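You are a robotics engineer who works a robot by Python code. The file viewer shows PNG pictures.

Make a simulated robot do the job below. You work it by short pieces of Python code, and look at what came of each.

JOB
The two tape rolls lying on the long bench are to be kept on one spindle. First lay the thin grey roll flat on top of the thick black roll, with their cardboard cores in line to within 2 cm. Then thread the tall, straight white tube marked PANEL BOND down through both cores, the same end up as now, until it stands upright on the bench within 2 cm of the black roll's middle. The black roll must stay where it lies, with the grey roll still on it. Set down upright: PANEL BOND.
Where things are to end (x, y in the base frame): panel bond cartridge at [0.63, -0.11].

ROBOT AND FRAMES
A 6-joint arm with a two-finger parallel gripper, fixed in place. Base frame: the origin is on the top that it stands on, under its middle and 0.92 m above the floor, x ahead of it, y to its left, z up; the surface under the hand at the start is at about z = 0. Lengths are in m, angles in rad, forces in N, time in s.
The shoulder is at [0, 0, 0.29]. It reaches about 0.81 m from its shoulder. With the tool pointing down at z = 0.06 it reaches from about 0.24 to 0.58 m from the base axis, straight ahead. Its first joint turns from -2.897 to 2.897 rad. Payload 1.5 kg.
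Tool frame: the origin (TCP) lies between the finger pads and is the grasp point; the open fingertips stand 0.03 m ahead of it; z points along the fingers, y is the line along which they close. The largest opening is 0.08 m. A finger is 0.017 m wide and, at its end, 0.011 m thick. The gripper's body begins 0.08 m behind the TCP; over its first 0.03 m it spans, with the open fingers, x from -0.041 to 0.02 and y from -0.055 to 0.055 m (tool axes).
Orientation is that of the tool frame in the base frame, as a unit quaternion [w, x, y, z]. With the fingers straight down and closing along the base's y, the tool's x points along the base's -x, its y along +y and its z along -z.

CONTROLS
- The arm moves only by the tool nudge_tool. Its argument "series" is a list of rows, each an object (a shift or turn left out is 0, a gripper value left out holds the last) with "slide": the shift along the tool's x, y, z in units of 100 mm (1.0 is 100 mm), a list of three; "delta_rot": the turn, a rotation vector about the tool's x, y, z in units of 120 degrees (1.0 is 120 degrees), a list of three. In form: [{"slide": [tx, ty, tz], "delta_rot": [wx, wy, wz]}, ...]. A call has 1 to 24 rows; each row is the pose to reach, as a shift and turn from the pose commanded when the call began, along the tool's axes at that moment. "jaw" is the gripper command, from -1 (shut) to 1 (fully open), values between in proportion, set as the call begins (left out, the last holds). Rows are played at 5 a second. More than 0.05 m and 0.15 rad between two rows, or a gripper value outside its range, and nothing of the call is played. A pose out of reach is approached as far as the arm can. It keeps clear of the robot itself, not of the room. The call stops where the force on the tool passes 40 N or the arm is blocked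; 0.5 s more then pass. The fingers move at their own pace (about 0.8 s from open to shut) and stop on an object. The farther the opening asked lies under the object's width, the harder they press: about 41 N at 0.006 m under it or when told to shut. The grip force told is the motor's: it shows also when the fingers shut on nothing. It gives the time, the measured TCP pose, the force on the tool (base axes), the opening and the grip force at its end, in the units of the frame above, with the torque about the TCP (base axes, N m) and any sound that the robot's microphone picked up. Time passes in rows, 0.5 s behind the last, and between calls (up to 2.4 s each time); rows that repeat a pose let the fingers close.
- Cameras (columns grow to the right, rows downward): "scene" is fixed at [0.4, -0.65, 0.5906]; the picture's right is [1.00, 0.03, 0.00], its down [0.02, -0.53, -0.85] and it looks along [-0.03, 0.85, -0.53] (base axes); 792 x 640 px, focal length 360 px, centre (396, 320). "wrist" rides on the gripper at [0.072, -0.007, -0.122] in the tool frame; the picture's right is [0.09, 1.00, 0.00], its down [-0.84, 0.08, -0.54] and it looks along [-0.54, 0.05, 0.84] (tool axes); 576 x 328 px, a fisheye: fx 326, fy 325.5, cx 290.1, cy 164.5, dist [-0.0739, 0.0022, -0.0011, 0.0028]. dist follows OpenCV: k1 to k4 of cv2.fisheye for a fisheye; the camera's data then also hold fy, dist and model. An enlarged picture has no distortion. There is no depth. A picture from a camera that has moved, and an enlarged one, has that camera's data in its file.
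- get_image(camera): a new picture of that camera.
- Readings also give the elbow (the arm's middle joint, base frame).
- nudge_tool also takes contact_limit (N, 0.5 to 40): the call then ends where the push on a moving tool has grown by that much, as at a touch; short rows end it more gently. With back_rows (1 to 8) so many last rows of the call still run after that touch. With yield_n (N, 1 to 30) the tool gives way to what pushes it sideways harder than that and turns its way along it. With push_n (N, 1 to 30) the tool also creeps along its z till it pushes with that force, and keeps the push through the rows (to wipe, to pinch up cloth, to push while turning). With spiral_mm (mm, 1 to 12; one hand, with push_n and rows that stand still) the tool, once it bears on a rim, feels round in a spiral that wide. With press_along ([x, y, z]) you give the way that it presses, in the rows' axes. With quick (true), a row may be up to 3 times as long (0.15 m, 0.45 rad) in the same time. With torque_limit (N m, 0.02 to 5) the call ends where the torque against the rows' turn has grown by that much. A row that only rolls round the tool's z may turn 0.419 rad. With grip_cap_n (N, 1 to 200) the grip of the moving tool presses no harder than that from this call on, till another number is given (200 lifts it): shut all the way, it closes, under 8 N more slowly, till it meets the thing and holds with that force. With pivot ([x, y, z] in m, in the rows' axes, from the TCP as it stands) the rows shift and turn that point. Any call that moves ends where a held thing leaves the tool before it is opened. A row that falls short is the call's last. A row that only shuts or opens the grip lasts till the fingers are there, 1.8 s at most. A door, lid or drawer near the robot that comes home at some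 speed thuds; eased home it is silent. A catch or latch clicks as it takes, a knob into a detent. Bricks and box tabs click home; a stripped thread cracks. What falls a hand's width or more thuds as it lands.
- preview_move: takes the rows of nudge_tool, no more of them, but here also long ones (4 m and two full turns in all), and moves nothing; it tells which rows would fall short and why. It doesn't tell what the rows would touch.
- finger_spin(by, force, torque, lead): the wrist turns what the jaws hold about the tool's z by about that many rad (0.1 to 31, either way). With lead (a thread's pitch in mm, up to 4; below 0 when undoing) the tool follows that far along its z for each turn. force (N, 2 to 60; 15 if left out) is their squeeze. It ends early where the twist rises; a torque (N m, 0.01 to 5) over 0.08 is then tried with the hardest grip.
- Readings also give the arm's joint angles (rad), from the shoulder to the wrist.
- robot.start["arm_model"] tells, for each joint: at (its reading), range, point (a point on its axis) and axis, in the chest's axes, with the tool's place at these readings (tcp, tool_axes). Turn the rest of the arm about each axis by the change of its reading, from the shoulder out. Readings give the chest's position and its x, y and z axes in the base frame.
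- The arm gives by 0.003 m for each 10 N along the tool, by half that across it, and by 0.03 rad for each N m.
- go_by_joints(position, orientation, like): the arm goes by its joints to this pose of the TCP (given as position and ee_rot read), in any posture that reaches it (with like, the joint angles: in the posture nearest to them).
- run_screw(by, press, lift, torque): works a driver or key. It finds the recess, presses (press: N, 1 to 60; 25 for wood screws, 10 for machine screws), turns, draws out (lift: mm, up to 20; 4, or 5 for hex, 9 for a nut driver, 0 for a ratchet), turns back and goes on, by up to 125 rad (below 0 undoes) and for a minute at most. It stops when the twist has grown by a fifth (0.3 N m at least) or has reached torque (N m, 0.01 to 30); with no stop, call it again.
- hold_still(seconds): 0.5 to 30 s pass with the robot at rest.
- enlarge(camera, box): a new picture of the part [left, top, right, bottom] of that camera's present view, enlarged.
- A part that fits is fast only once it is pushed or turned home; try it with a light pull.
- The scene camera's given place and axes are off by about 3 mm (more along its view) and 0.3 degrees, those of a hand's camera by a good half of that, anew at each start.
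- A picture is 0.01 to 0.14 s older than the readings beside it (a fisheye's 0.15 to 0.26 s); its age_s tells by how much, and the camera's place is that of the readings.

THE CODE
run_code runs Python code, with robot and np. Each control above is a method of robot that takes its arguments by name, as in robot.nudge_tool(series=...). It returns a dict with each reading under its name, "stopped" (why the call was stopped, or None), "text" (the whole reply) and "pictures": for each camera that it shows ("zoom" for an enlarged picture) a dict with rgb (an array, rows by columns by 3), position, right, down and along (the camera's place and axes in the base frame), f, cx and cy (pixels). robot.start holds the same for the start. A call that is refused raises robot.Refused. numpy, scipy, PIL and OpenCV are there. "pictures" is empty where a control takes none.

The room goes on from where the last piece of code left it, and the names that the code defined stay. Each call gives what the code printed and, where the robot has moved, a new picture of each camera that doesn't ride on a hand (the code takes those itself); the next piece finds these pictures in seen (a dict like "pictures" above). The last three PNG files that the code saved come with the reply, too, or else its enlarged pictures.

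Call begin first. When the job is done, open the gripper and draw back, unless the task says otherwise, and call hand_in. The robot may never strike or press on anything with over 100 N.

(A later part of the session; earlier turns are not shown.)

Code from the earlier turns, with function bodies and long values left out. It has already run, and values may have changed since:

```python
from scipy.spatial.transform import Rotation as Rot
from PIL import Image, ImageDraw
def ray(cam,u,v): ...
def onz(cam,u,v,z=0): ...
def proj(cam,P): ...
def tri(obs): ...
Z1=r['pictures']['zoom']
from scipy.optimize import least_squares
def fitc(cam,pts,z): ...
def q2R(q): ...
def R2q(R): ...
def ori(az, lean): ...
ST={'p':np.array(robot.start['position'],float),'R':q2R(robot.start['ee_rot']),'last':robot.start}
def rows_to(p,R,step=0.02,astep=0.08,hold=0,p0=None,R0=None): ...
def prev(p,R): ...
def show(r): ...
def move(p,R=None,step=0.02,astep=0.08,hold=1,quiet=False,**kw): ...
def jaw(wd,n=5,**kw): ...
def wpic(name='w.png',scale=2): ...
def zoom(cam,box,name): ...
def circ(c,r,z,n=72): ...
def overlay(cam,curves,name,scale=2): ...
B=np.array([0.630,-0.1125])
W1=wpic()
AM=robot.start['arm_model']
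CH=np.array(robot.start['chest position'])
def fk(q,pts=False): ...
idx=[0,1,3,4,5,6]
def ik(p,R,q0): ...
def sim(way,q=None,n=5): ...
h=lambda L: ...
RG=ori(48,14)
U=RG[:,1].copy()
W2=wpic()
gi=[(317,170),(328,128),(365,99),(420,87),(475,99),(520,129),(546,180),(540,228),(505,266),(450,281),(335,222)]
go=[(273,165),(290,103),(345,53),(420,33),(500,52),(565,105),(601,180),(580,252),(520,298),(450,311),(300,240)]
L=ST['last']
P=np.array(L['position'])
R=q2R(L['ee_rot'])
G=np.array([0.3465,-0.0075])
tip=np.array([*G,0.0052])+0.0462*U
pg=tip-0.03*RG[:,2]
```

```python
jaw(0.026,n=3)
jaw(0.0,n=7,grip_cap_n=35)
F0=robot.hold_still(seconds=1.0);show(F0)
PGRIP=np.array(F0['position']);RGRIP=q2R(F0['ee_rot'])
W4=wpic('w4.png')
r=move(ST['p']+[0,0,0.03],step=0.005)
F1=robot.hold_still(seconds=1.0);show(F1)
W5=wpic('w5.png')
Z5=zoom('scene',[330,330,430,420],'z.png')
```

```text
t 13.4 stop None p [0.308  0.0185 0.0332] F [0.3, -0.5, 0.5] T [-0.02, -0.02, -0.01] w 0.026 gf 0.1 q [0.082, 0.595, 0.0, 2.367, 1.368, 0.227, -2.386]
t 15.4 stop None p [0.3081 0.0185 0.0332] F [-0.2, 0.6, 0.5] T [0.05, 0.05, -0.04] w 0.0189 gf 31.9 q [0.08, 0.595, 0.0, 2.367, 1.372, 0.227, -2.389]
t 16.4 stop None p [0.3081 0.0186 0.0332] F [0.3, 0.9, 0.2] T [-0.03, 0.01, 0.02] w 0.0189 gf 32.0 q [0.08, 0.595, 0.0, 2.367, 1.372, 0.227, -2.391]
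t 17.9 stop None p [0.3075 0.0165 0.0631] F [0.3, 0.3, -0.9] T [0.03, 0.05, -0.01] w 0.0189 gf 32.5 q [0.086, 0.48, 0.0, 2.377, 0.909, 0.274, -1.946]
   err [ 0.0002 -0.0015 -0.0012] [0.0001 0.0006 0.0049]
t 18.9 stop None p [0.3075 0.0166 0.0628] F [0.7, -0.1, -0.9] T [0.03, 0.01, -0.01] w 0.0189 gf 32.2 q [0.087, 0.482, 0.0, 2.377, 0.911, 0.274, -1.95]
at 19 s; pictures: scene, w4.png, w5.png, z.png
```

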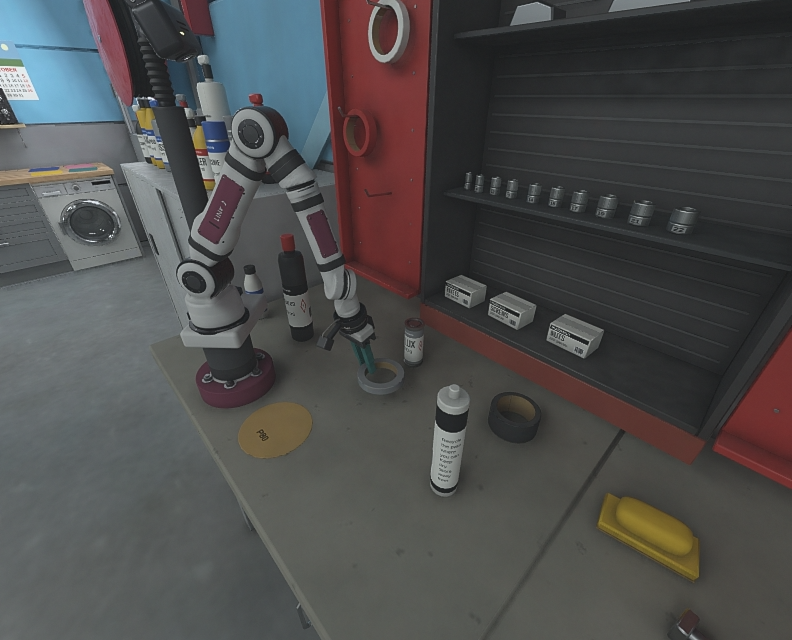

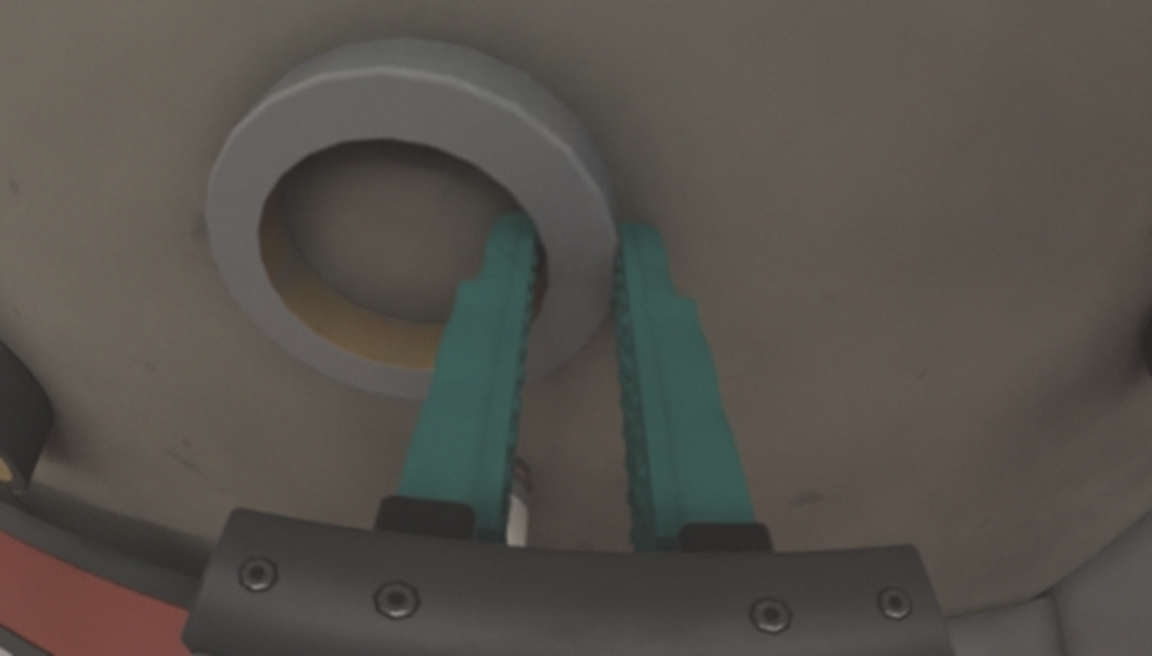

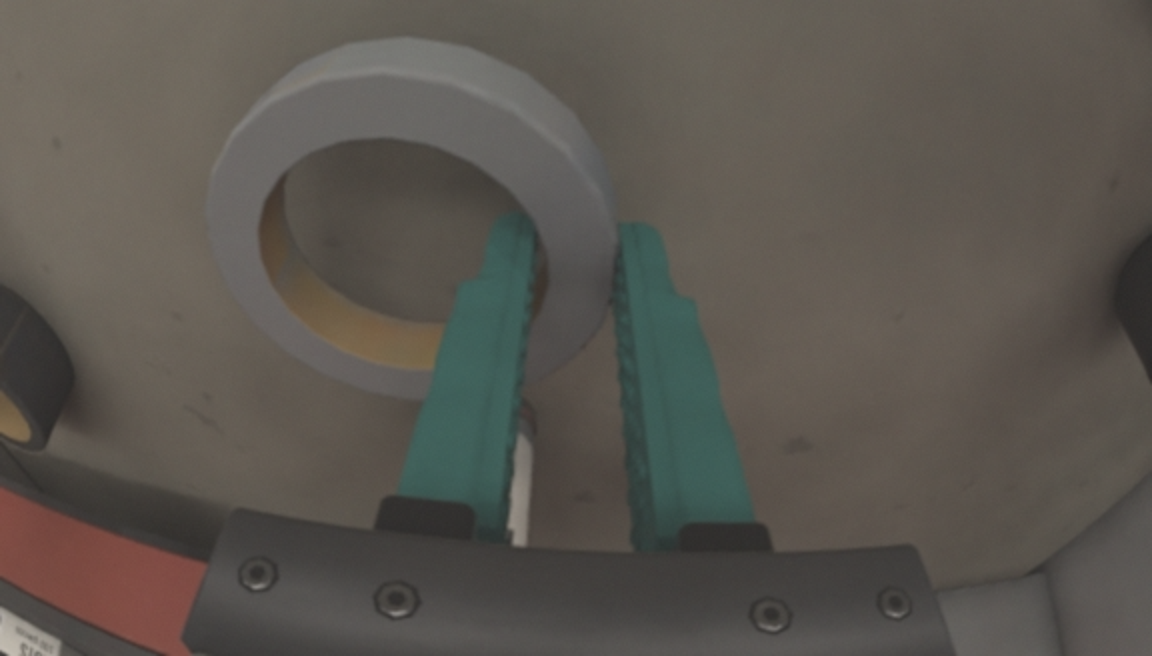

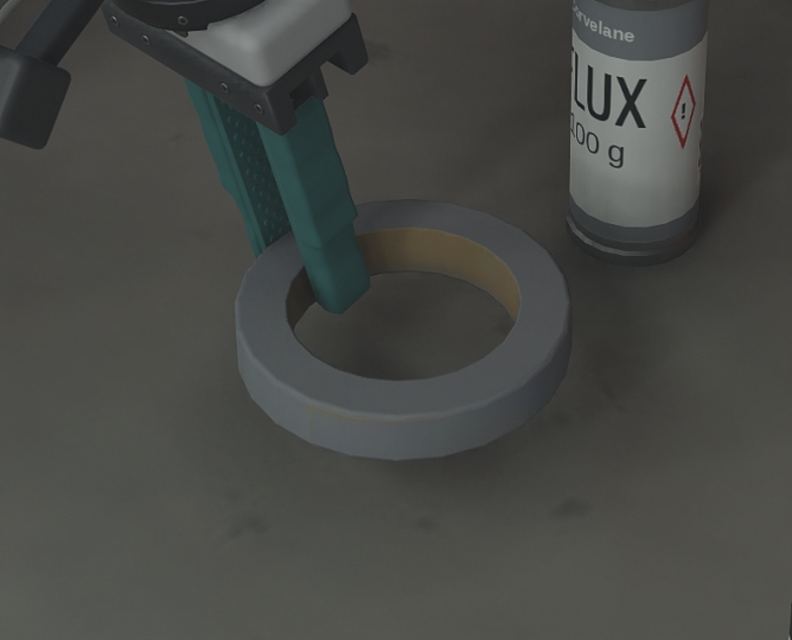

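```python
r=move([ST['p'][0],ST['p'][1],0.125],step=0.012)
G2=np.array([0.346,-0.007]);OFF=PGRIP[:2]-G2;print(OFF)
B=np.array([0.6295,-0.111])
r=move([*(B+OFF),0.125],step=0.015)
r=move([*(B+OFF),0.100],step=0.008,hold=3)
show(robot.hold_still(seconds=0.6))
W6=wpic('w6.png')
Z6=zoom('scene',[475,360,565,450],'z.png')
```

```text
t 20.6 stop None p [0.3085 0.0189 0.1227] F [0.3, 0.0, -1.0] T [0.02, 0.02, 0.02] w 0.0189 gf 32.3 q [0.082, 0.272, 0.0, 2.356, 0.387, 0.475, -1.501]
   err [ 0.0012  0.0009 -0.0023] [ 0.0012 -0.0008  0.0004]
[-0.0379  0.0256]
t 21.5 stop stopped in row 3: the held thing left the tool; the commanded pose is now the measured one p [0.3258 0.0114 0.1246] F [-0.5, 0.1, -0.6] T [0.03, -0.02, 0.02] w 0.0001 gf 13.2 q [0.099, 0.318, 0.0, 2.279, 0.339, 0.522, -1.491]
t: 21.5
position: [0.3258, 0.0114, 0.1246]
ee_rot: [0.108, -0.405, 0.906, 0.052]
force: [-0.5, 0.1, -0.6]
ft_torque: [0.03, -0.02, 0.02]
width: 0.0001
gripper_force: 13.2
joint angles: [0.099, 0.318, 0.0, 2.279, 0.339, 0.522, -1.491]
elbow: [0.1238, -0.01, 0.5652]
joints allow a turn about the tool's z of: [4.538, -1.396]
chest position: [0.0005, 0.0002, 0.2908]
chest axes: [[1.0, 0.0, 0.0], [0.0, 1.0, 0.0], [0.0, 0.0, 1.0]]
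stopped in row 3: the held thing left the tool; the commanded pose is now the measured one
t 29.9 stop None p [ 0.5922 -0.0847  0.1003] F [0.7, -0.7, 0.9] T [0.02, 0.0, -0.01] w 0.0001 gf 13.3 q [0.222, 1.232, 0.0, 0.599, -0.18, 1.428, -1.543]
   err [0.0006 0.0007 0.0003] [ 0.0026 -0.001   0.0001]
t 30.5 stop None p [ 0.5923 -0.0847  0.1004] F [-0.1, 0.6, 0.0] T [0.03, 0.02, -0.01] w 0.0001 gf 12.9 q [0.222, 1.23, 0.0, 0.6, -0.178, 1.426, -1.543]
at 31 s; pictures: scene, w6.png, z.png
```

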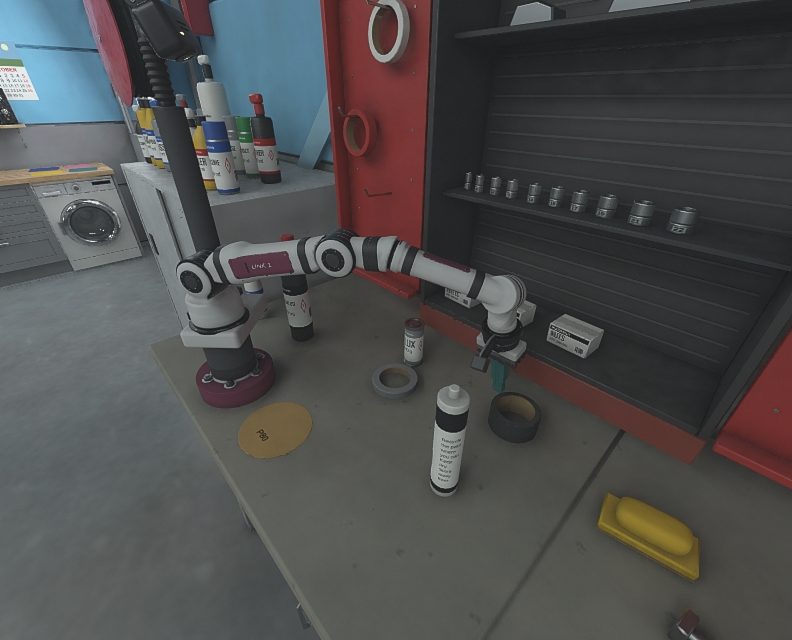

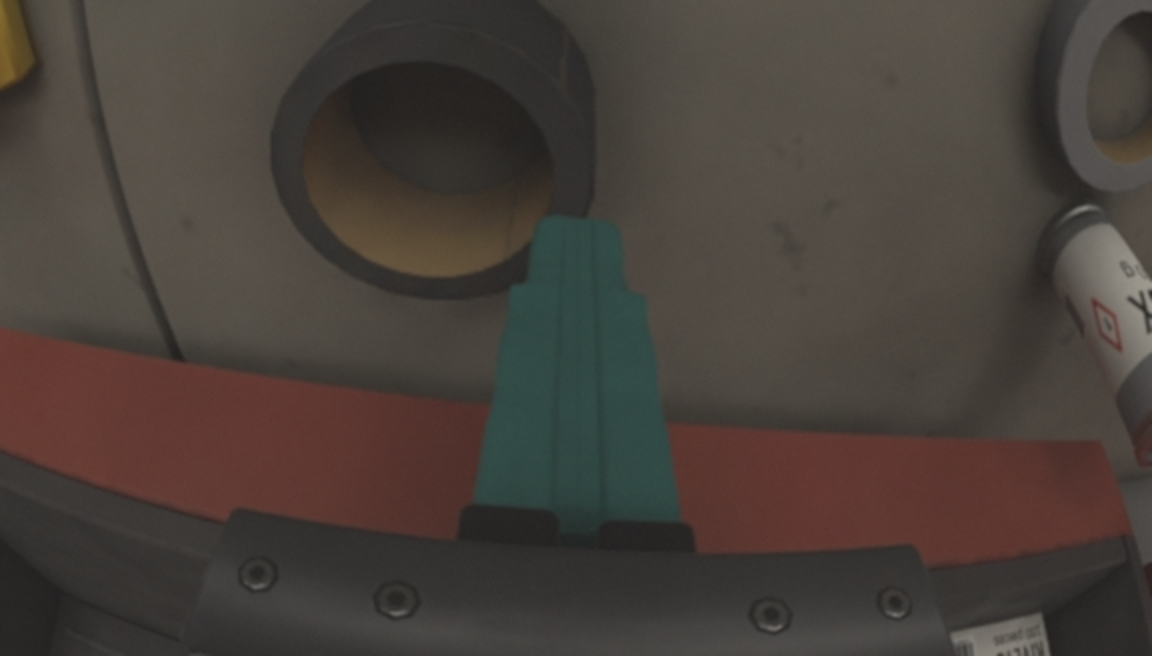

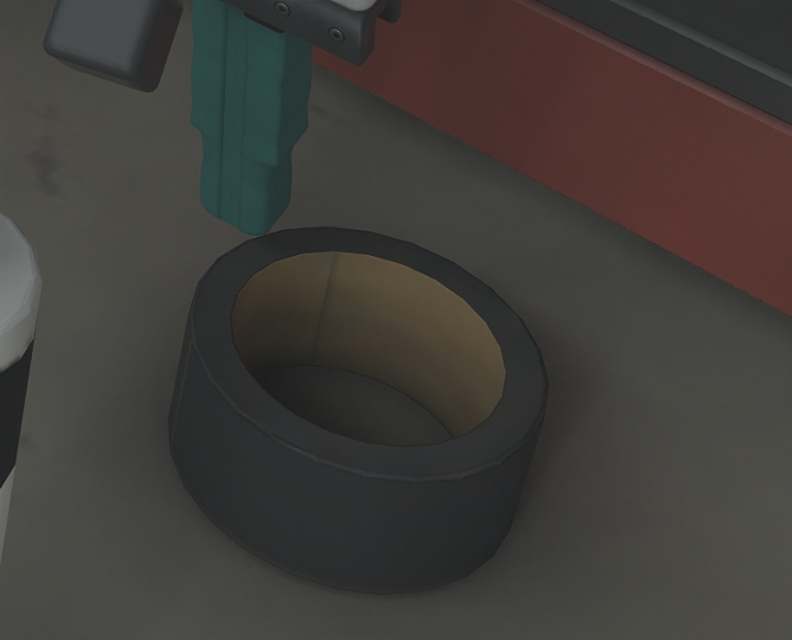

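```python
_move=move
def move(*a,allow=False,**k):
    r=_move(*a,**k)
    if r['stopped'] and not allow: raise RuntimeError('stopped: '+r['stopped'])
    return r
bi=[(302,160),(315,108),(355,73),(415,61),(480,76),(530,115),(553,170),(490,266),(440,277),(375,263),(325,220)]
bo=[(271,160),(285,215),(330,265),(390,292),(440,299),(500,290)]
for z in (0.044,0.048): print('black',fitc(W6,h(bi),z),fitc(W6,h(bo),z))
Z7=zoom('scene',[355,310,455,410],'z.png')
Z8=zoom('scene',[362,350,427,410],'z2.png')
a=W4['rgb'].astype(float);b=W5['rgb'].astype(float)
d=np.stack([a.mean(2),b.mean(2),b.mean(2)],2)[0:220,80:380]
Image.fromarray(np.clip(d*1.8,0,255).astype(np.uint8)).resize((1200,880),Image.BICUBIC).save('d.png')
print('flux before',proj(Z7,onz(Z1,284,204)))
```

```text
black (array([ 0.6324, -0.1107,  0.039 ]), np.float64(0.0009171535983293136)) (array([ 0.6344, -0.1108,  0.0489]), np.float64(0.0004087363926744969))
black (array([ 0.6299, -0.1121,  0.038 ]), np.float64(0.0008938608079166466)) (array([ 0.6318, -0.1122,  0.0476]), np.float64(0.00039835578661968213))
flux before [[448.8725 364.2893]]
at 31 s; pictures: z.png, z2.png, d.png
```

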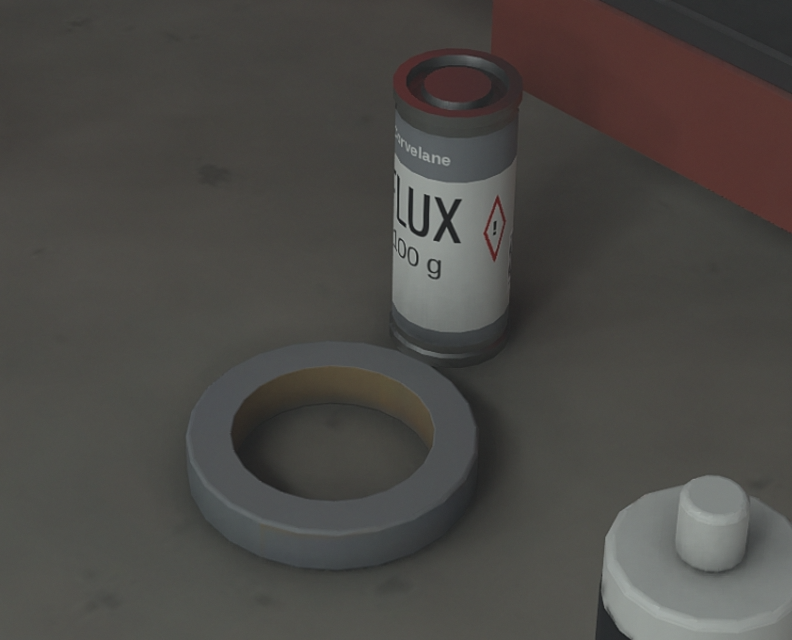

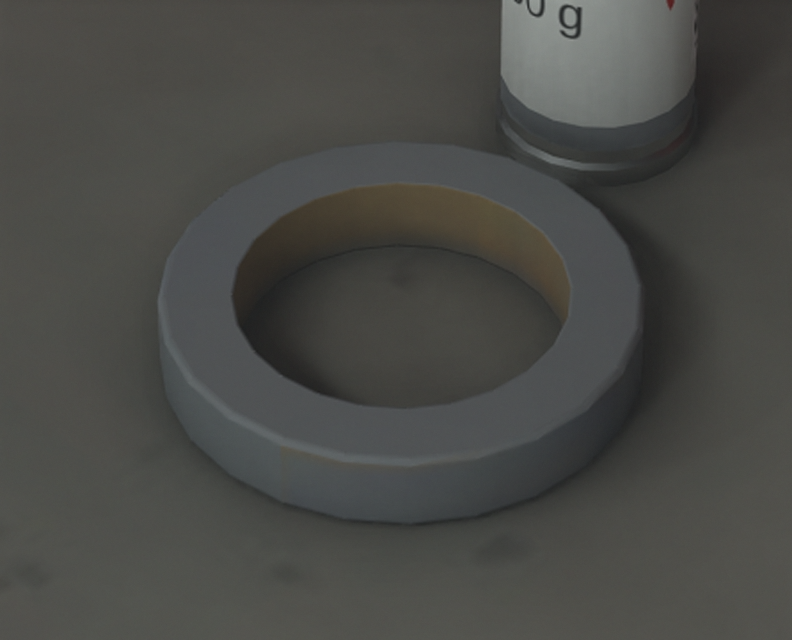

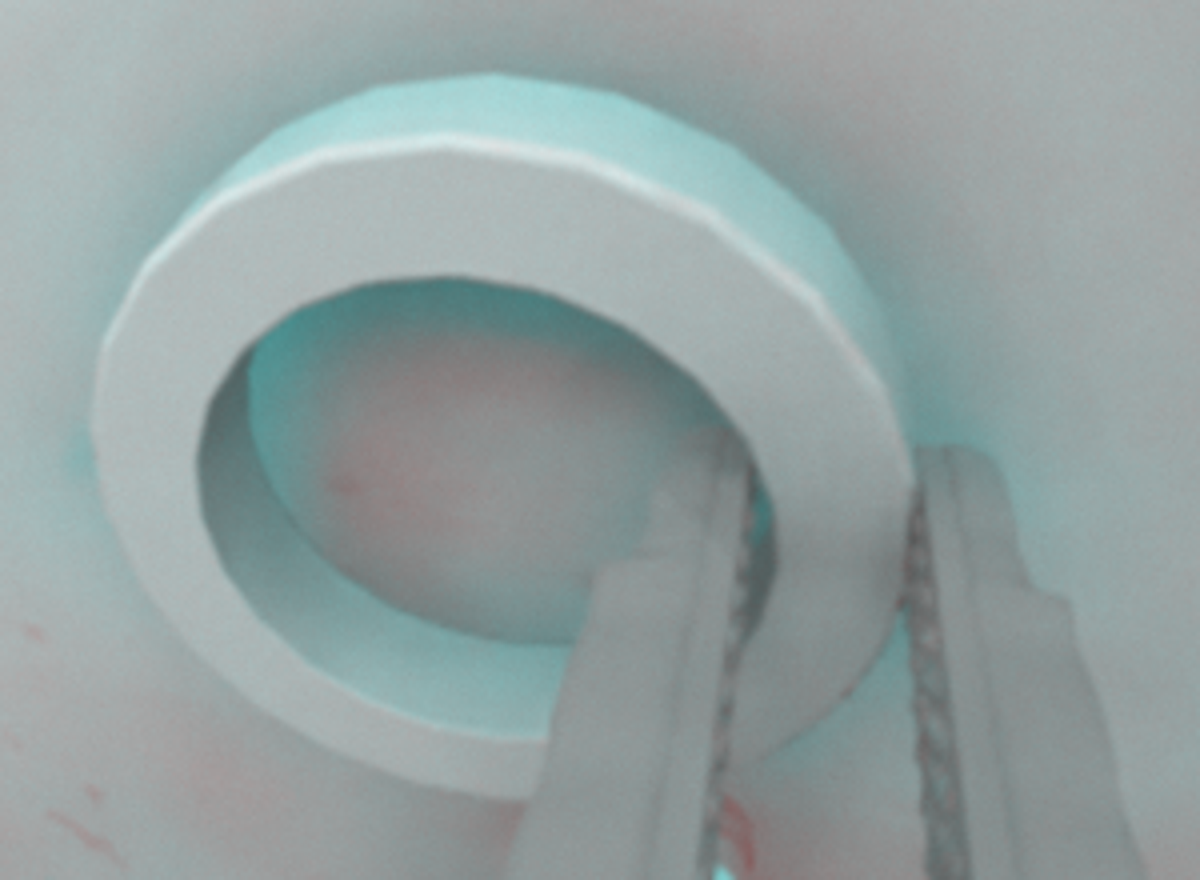

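```python
gi=[(232,298),(248,245),(300,203),(395,183),(490,198),(550,238),(571,290),(550,352),(490,393),(405,408),(320,395),(255,355)]
print(fitc(Z8,gi,0.018))
c=fitc(Z8,gi,0.018)[0]
G=c[:2]+(np.array([0.3465,-0.008])-np.array([0.3474,-0.0078]));print(G)
def smove(p,R=None,v=0.06,wv=0.3,hold=1,allow=False,**kw):
    # smooth (eased) straight move, peak speed about v
    R=ST['R'] if R is None else R
    p=np.array(p,float);p0,R0=ST['p'].copy(),ST['R'].copy()
    rv=Rot.from_matrix(R0.T@R).as_rotvec()
    Tm=max(np.linalg.norm(p-p0)/v,np.linalg.norm(rv)/wv)*1.57
    n=max(3,int(np.ceil(Tm/0.2)));k=int(np.ceil(n/(24-hold)));m=int(np.ceil(n/k))
    for i in range(1,k+1):
        pi=p0+(p-p0)*i/k; Ri=R0@Rot.from_rotvec(rv*i/k).as_matrix()
        d=ST['R'].T@(pi-ST['p']);w_=Rot.from_matrix(ST['R'].T@Ri).as_rotvec()
        s=[(1-np.cos(np.pi*j/m))/2 for j in range(1,m+1)]+[1]*hold
        r=robot.nudge_tool(series=[{'slide':(d*a/0.1).tolist(),'delta_rot':(w_*a/np.radians(120)).tolist()} for a in s],**kw)
        ST['last']=r
        if r['stopped']:
            ST['p']=np.array(r['position']);ST['R']=q2R(r['ee_rot']);show(r)
            if not allow: raise RuntimeError(r['stopped'])
            return r
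        ST['p']=pi;ST['R']=Ri
    show(r);print('   err',np.array(r['position'])-p,Rot.from_matrix(q2R(r['ee_rot'])@R.T).as_rotvec())
    return r
RG=ori(46,13);U=RG[:,1].copy()
tip=np.array([*G,0.004])+0.0462*U; pg=tip-0.03*RG[:,2]
smove(ST['p']+[0,0,0.02])
jaw(0.045,grip_cap_n=200)
smove([*(pg-0.04*RG[:,2])[:2],0.12],RG,v=0.12)
smove(pg-0.04*RG[:,2],RG,hold=3)
W7=wpic()
overlay(W7,[circ(G,0.0382,0.018),circ(G,0.0543,0.018)],'w.png')
```

```text
(array([0.378 , 0.0101, 0.0384]), np.float64(0.00037149613250232055))
[0.3771 0.0099]
t 31.6 stop None p [ 0.5925 -0.0825  0.1196] F [0.7, 0.0, -0.1] T [0.0, -0.04, -0.01] w 0.0001 gf 13.2 q [0.22, 1.21, 0.0, 0.578, -0.202, 1.482, -1.552]
   err [ 0.0009  0.0029 -0.0004] [ 0.0014 -0.0037  0.0016]
t 33.4 stop None p [ 0.5925 -0.0827  0.1196] F [0.4, 0.4, 1.0] T [-0.01, 0.01, -0.02] w 0.045 gf 0.0 q [0.22, 1.21, 0.0, 0.576, -0.204, 1.484, -1.552]
t 37.5 stop None p [0.3322 0.0305 0.1186] F [-0.1, -1.0, -0.6] T [-0.01, 0.02, 0.01] w 0.045 gf 0.1 q [0.017, 0.335, 0.0, 2.267, 0.305, 0.475, -1.323]
   err [-0.0007 -0.0002 -0.0014] [ 0.0009 -0.0037  0.0017]
t 39.6 stop None p [0.3334 0.0307 0.0705] F [0.1, 0.2, 0.0] T [0.04, -0.04, 0.04] w 0.045 gf 0.2 q [0.017, 0.492, 0.0, 2.279, 0.595, 0.309, -1.543]
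   err [ 0.0005  0.     -0.0017] [ 0.0001 -0.0018  0.0018]
at 40 s; pictures: scene, w.png
```

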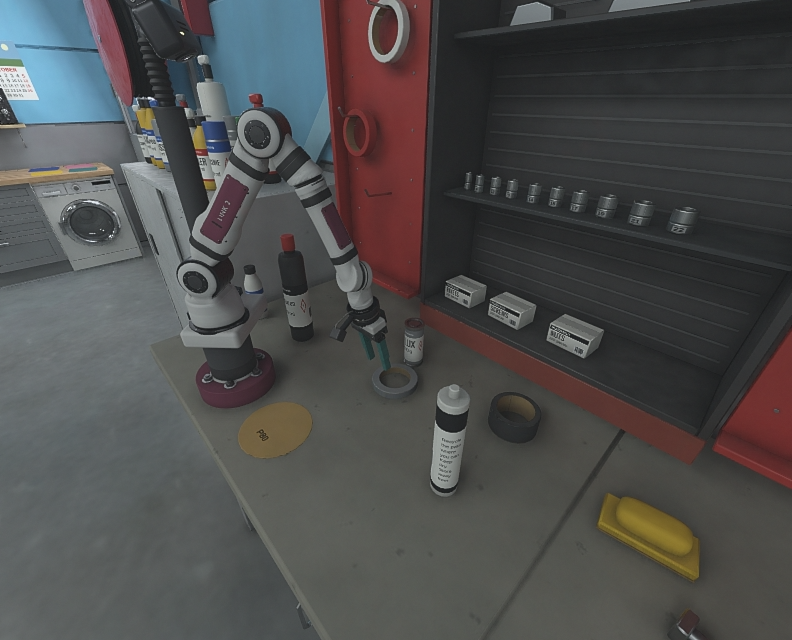

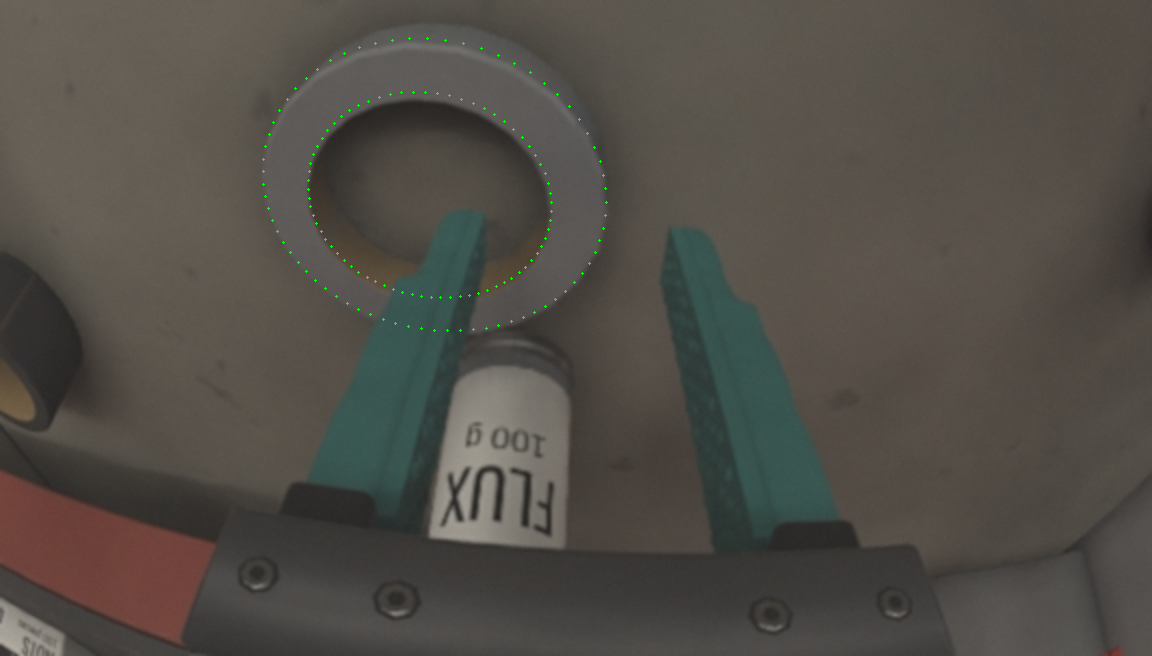

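```python
hd=np.array([np.cos(np.radians(46)),np.sin(np.radians(46)),0])
tip=np.array([*G,0.004])+0.0458*U+0.0018*hd; pg=tip-0.03*RG[:,2]
smove(pg+[0,0,0.004],RG,v=0.04)
r=move(pg+[0,0,-0.006],RG,step=0.0007,contact_limit=3,allow=True,hold=0)
show(robot.hold_still(seconds=0.6))
W8=wpic()
zoom('scene',[345,325,445,415],'z.png')
```

```text
t 41.5 stop None p [0.3405 0.0391 0.0374] F [0.0, 0.0, -0.5] T [-0.04, 0.04, 0.03] w 0.045 gf 0.2 q [-0.005, 0.62, 0.0, 2.239, 0.887, 0.232, -1.778]
   err [-0.0002  0.001   0.0002] [ 0.001  -0.0034 -0.0009]
t 44.2 stop stopped in row 11: the force on the tool changed by as much as was asked; the commanded pose now lies on the row's line, as far along as the tool got p [0.3407 0.0368 0.0306] F [-0.6, -0.3, 0.8] T [0.03, -0.01, -0.01] w 0.045 gf 0.0 q [-0.007, 0.639, 0.0, 2.239, 0.967, 0.22, -1.854]
t: 44.2
position: [0.3407, 0.0368, 0.0306]
ee_rot: [0.106, -0.388, 0.915, 0.044]
force: [-0.6, -0.3, 0.8]
ft_torque: [0.03, -0.01, -0.01]
width: 0.045
gripper_force: 0.0
joint angles: [-0.007, 0.639, 0.0, 2.239, 0.967, 0.22, -1.854]
elbow: [0.2032, 0.0025, 0.5119]
joints allow a turn about the tool's z of: [4.887, -1.222]
chest position: [0.0005, 0.0002, 0.2908]
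chest axes: [[1.0, 0.0, 0.0], [0.0, 1.0, 0.0], [0.0, 0.0, 1.0]]
stopped in row 11: the force on the tool changed by as much as was asked; the commanded pose now lies on the row's line, as far along as the tool got
t 44.8 stop None p [0.3407 0.0368 0.0306] F [0.9, 0.8, 0.3] T [-0.03, 0.01, -0.01] w 0.045 gf 0.0 q [-0.007, 0.639, 0.0, 2.239, 0.969, 0.22, -1.854]
at 45 s; pictures: scene, w.png, z.png
```

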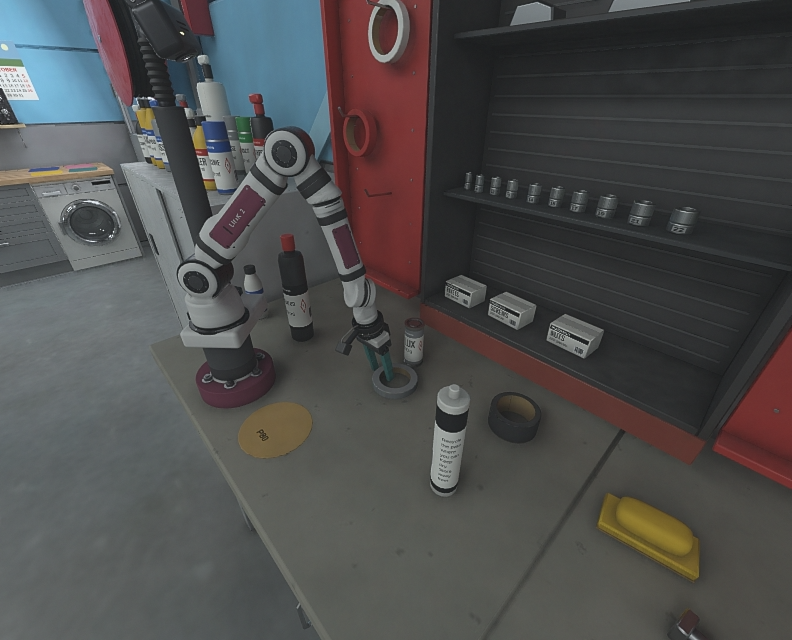

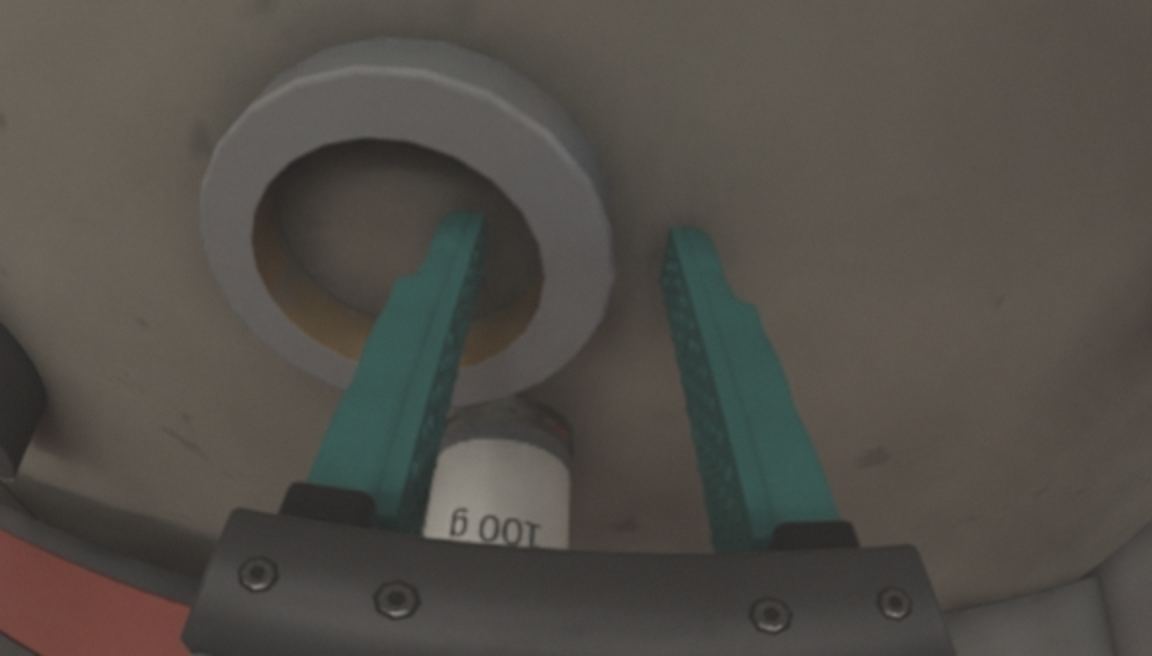

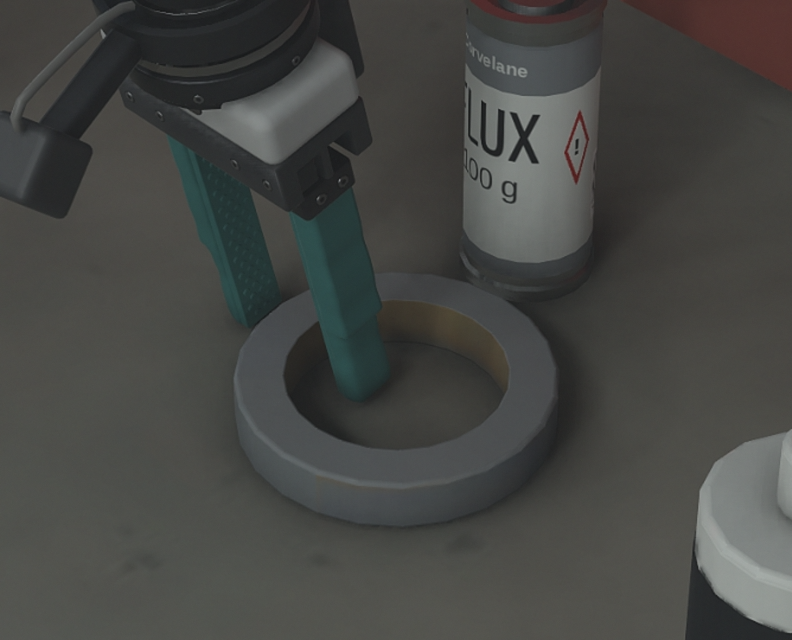

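```python
move(ST['p']+[0,0,0.0007],RG,hold=1)
jaw(0.025,n=3)
jaw(0.0,n=6,grip_cap_n=200)
F0=robot.hold_still(seconds=0.6);show(F0)
PGRIP=np.array(F0['position']);RGRIP=q2R(F0['ee_rot'])
W4=wpic('w4.png')
smove(ST['p']+[0,0,0.008],v=0.02)
show(robot.hold_still(seconds=5))
p0=ST['p'].copy()
smove(p0+[0.02,-0.02,0],v=0.08)
smove(p0+[0.0,-0.02,0],v=0.08)
smove(p0+[0.03,-0.03,0],v=0.08)
show(robot.hold_still(seconds=4))
W5=wpic('w5.png')
def cmp(A,B_,name,box=(0,220,80,380),s=4):
    a=A['rgb'].astype(float).mean(2);b=B_['rgb'].astype(float).mean(2)
    d=np.stack([a,b,b],2)[box[0]:box[1],box[2]:box[3]]
    Image.fromarray(np.clip(d*1.8,0,255).astype(np.uint8)).resize((d.shape[1]*s,d.shape[0]*s),Image.BICUBIC).save(name)
cmp(W4,W5,'d.png')
Z5=zoom('scene',[355,335,455,425],'z.png')
```

```text
t 45.3 stop None p [0.3395 0.0383 0.0315] F [0.2, -0.8, 0.9] T [0.0, 0.01, 0.03] w 0.045 gf 0.1 q [-0.007, 0.637, 0.0, 2.243, 0.981, 0.218, -1.866]
   err [-0.0012  0.0015  0.0002] [ 0.001  -0.0034 -0.0009]
t 46.5 stop None p [0.3395 0.0383 0.0314] F [-0.2, 0.4, 0.4] T [0.0, 0.01, 0.08] w 0.0254 gf 0.0 q [-0.007, 0.639, 0.0, 2.243, 0.979, 0.218, -1.864]
t 48.3 stop None p [0.3394 0.0383 0.0315] F [0.0, -1.0, 0.1] T [0.03, 0.02, -0.02] w 0.0188 gf 40.7 q [-0.007, 0.637, 0.0, 2.244, 0.981, 0.216, -1.864]
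t 48.9 stop None p [0.3395 0.0383 0.0315] F [-0.3, 0.6, 1.2] T [0.02, 0.04, 0.0] w 0.0188 gf 40.8 q [-0.007, 0.637, 0.0, 2.244, 0.981, 0.216, -1.864]
t 50.1 stop None p [0.3406 0.0394 0.0404] F [-0.2, 0.4, -0.7] T [0.07, 0.06, -0.03] w 0.0188 gf 40.9 q [-0.007, 0.611, 0.0, 2.243, 0.857, 0.237, -1.749]
   err [-0.0001  0.0026  0.0011] [ 0.002  -0.0008 -0.0006]
t 55.1 stop None p [0.3406 0.0395 0.0405] F [0.3, 0.4, -1.0] T [0.03, 0.03, 0.0] w 0.0188 gf 41.1 q [-0.007, 0.611, 0.0, 2.243, 0.855, 0.237, -1.747]
t 56.1 stop None p [0.3609 0.0185 0.0386] F [0.0, 0.5, -1.3] T [0.01, 0.03, -0.01] w 0.0188 gf 40.7 q [0.054, 0.642, 0.0, 2.159, 0.675, 0.295, -1.651]
   err [ 0.0002  0.0017 -0.0007] [ 0.0029 -0.0028  0.0001]
t 56.9 stop None p [0.3423 0.0191 0.0396] F [-0.1, 0.3, -0.6] T [0.04, 0.05, 0.02] w 0.0188 gf 41.4 q [0.059, 0.611, 0.0, 2.238, 0.833, 0.257, -1.798]
   err [0.0016 0.0023 0.0003] [ 0.0011 -0.0036 -0.0002]
t 58.1 stop None p [0.3706 0.0103 0.0395] F [0.1, -0.2, -1.0] T [0.02, -0.01, 0.0] w 0.0188 gf 40.9 q [0.082, 0.66, 0.0, 2.112, 0.595, 0.328, -1.613]
   err [-0.0001  0.0035  0.0002] [ 0.0001 -0.0018  0.0018]
t 62.1 stop None p [0.3704 0.0104 0.0392] F [0.1, 0.0, -1.2] T [0.04, 0.01, -0.02] w 0.0188 gf 40.8 q [0.082, 0.66, 0.0, 2.112, 0.599, 0.326, -1.616]
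at 62 s; pictures: scene, w5.png, d.png, z.png
```

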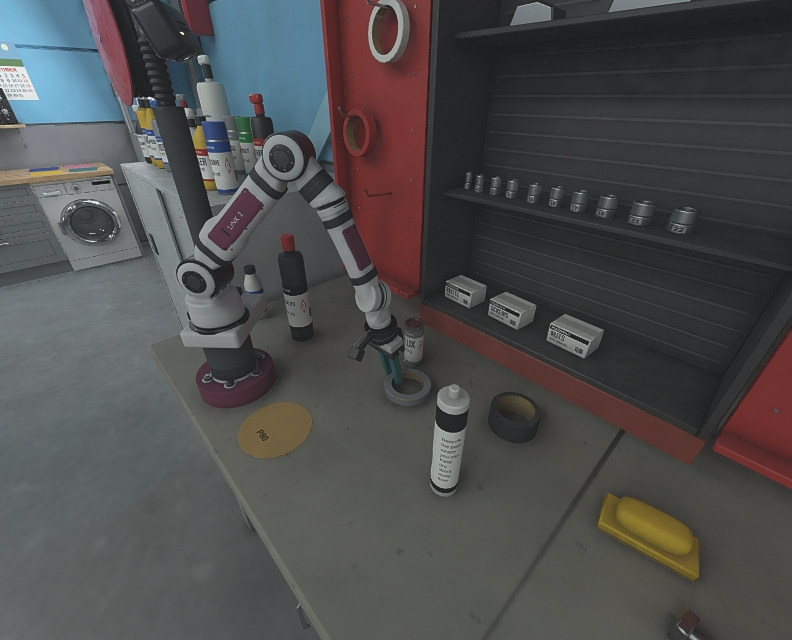

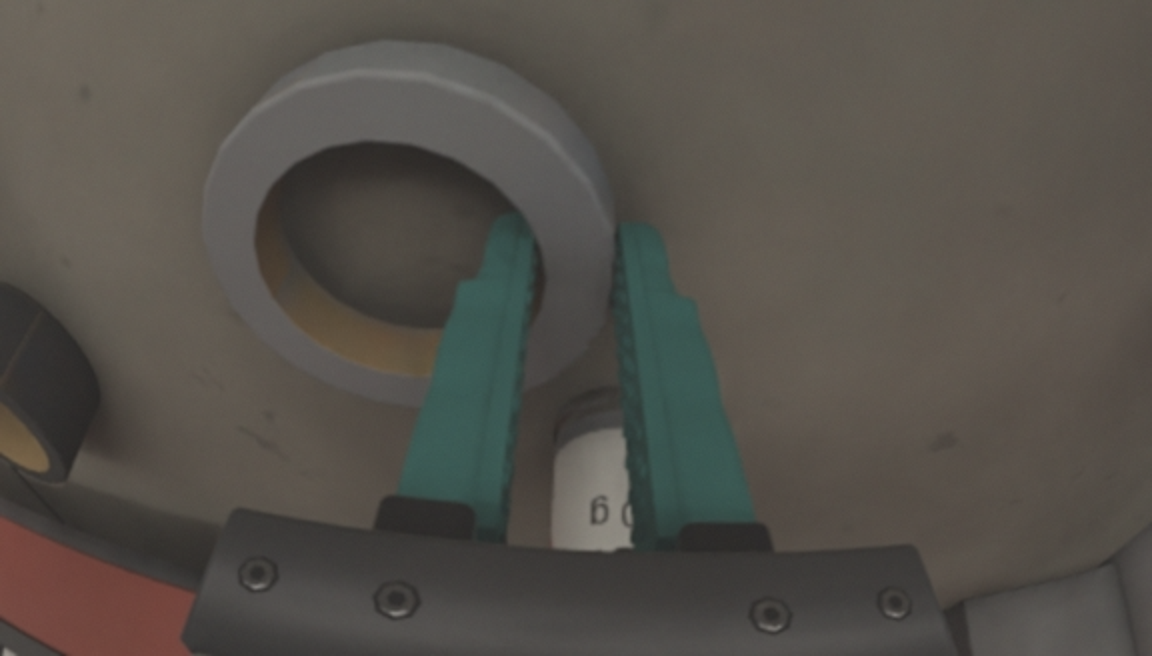

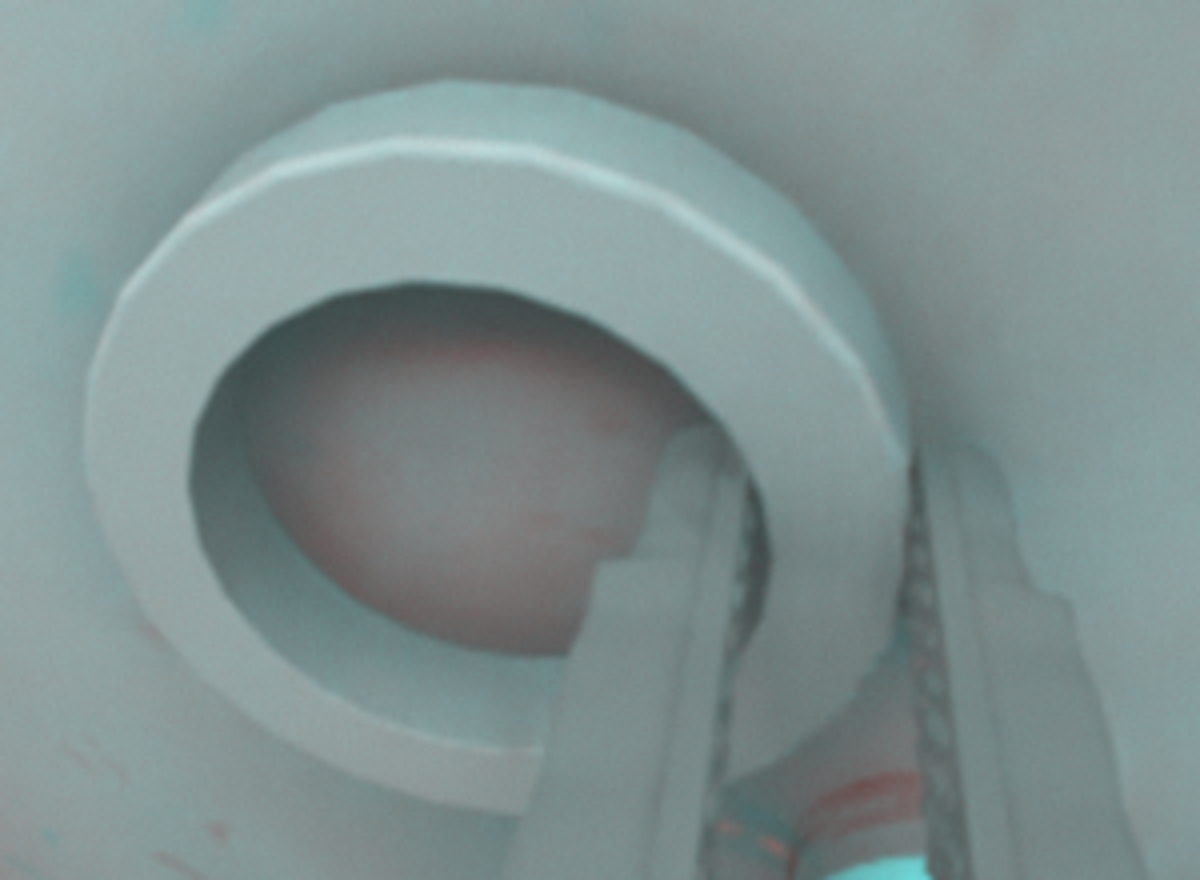

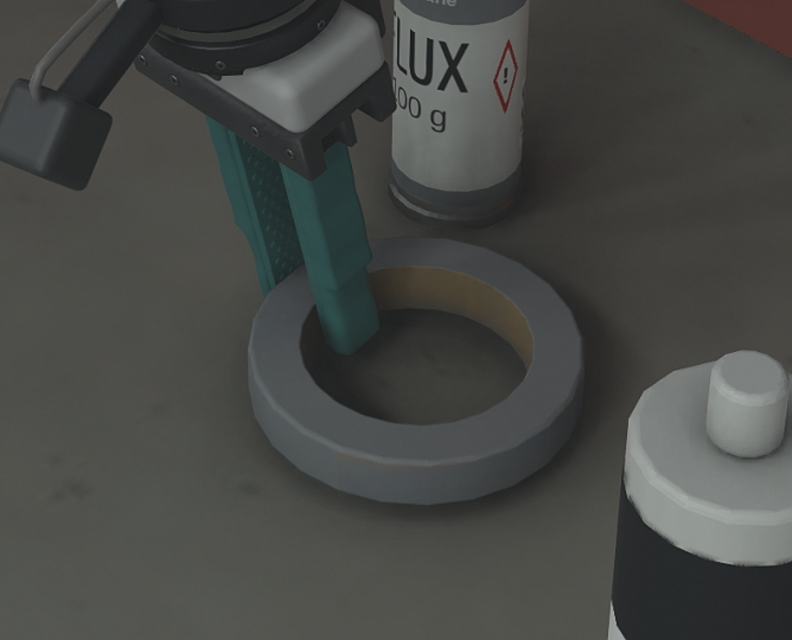

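```python
gi=[(255,240),(264,193),(305,154),(375,140),(430,149),(480,174),(520,212),(543,280),(420,375),(385,373),(320,346),(275,300)]
c,e=fitc(W4,h(gi),0.018);print(c,e)
G2=c[:2];OFF=PGRIP[:2]-G2;print(OFF)
B=np.array([0.630,-0.1118])
dirn=(B-G2)/np.linalg.norm(B-G2)
stage=B-0.128*dirn
smove([*(stage+OFF),0.043],RG,v=0.05)
smove([*(stage+OFF),PGRIP[2]+0.047+0.012],RG,v=0.03)
show(robot.hold_still(seconds=1))
W6=wpic('w.png');cmp(W4,W6,'d.png')
Z6=zoom('scene',[430,340,560,450],'z.png')
```

```text
[0.3765 0.0105 0.038 ] 0.0007153453932115944
[-0.037   0.0278]
t 66.0 stop None p [ 0.4788 -0.0259  0.0431] F [0.2, -0.5, -0.2] T [0.03, 0.03, 0.01] w 0.0188 gf 40.9 q [0.141, 0.866, 0.0, 1.599, 0.18, 0.66, -1.398]
   err [0.0011 0.0024 0.0001] [ 0.0021 -0.001   0.0001]
t 68.9 stop None p [ 0.4775 -0.0268  0.0901] F [1.0, 0.0, -1.2] T [0.01, 0.03, 0.0] w 0.0188 gf 41.1 q [0.143, 0.757, 0.0, 1.6, 0.099, 0.777, -1.374]
   err [-0.0002  0.0015 -0.0004] [ 0.0003 -0.0017 -0.0001]
t 69.9 stop None p [ 0.4775 -0.0267  0.0901] F [0.1, -1.1, -0.2] T [0.04, -0.01, 0.01] w 0.0188 gf 41.1 q [0.143, 0.757, 0.0, 1.6, 0.099, 0.777, -1.374]
at 70 s; pictures: scene, w.png, d.png, z.png
```

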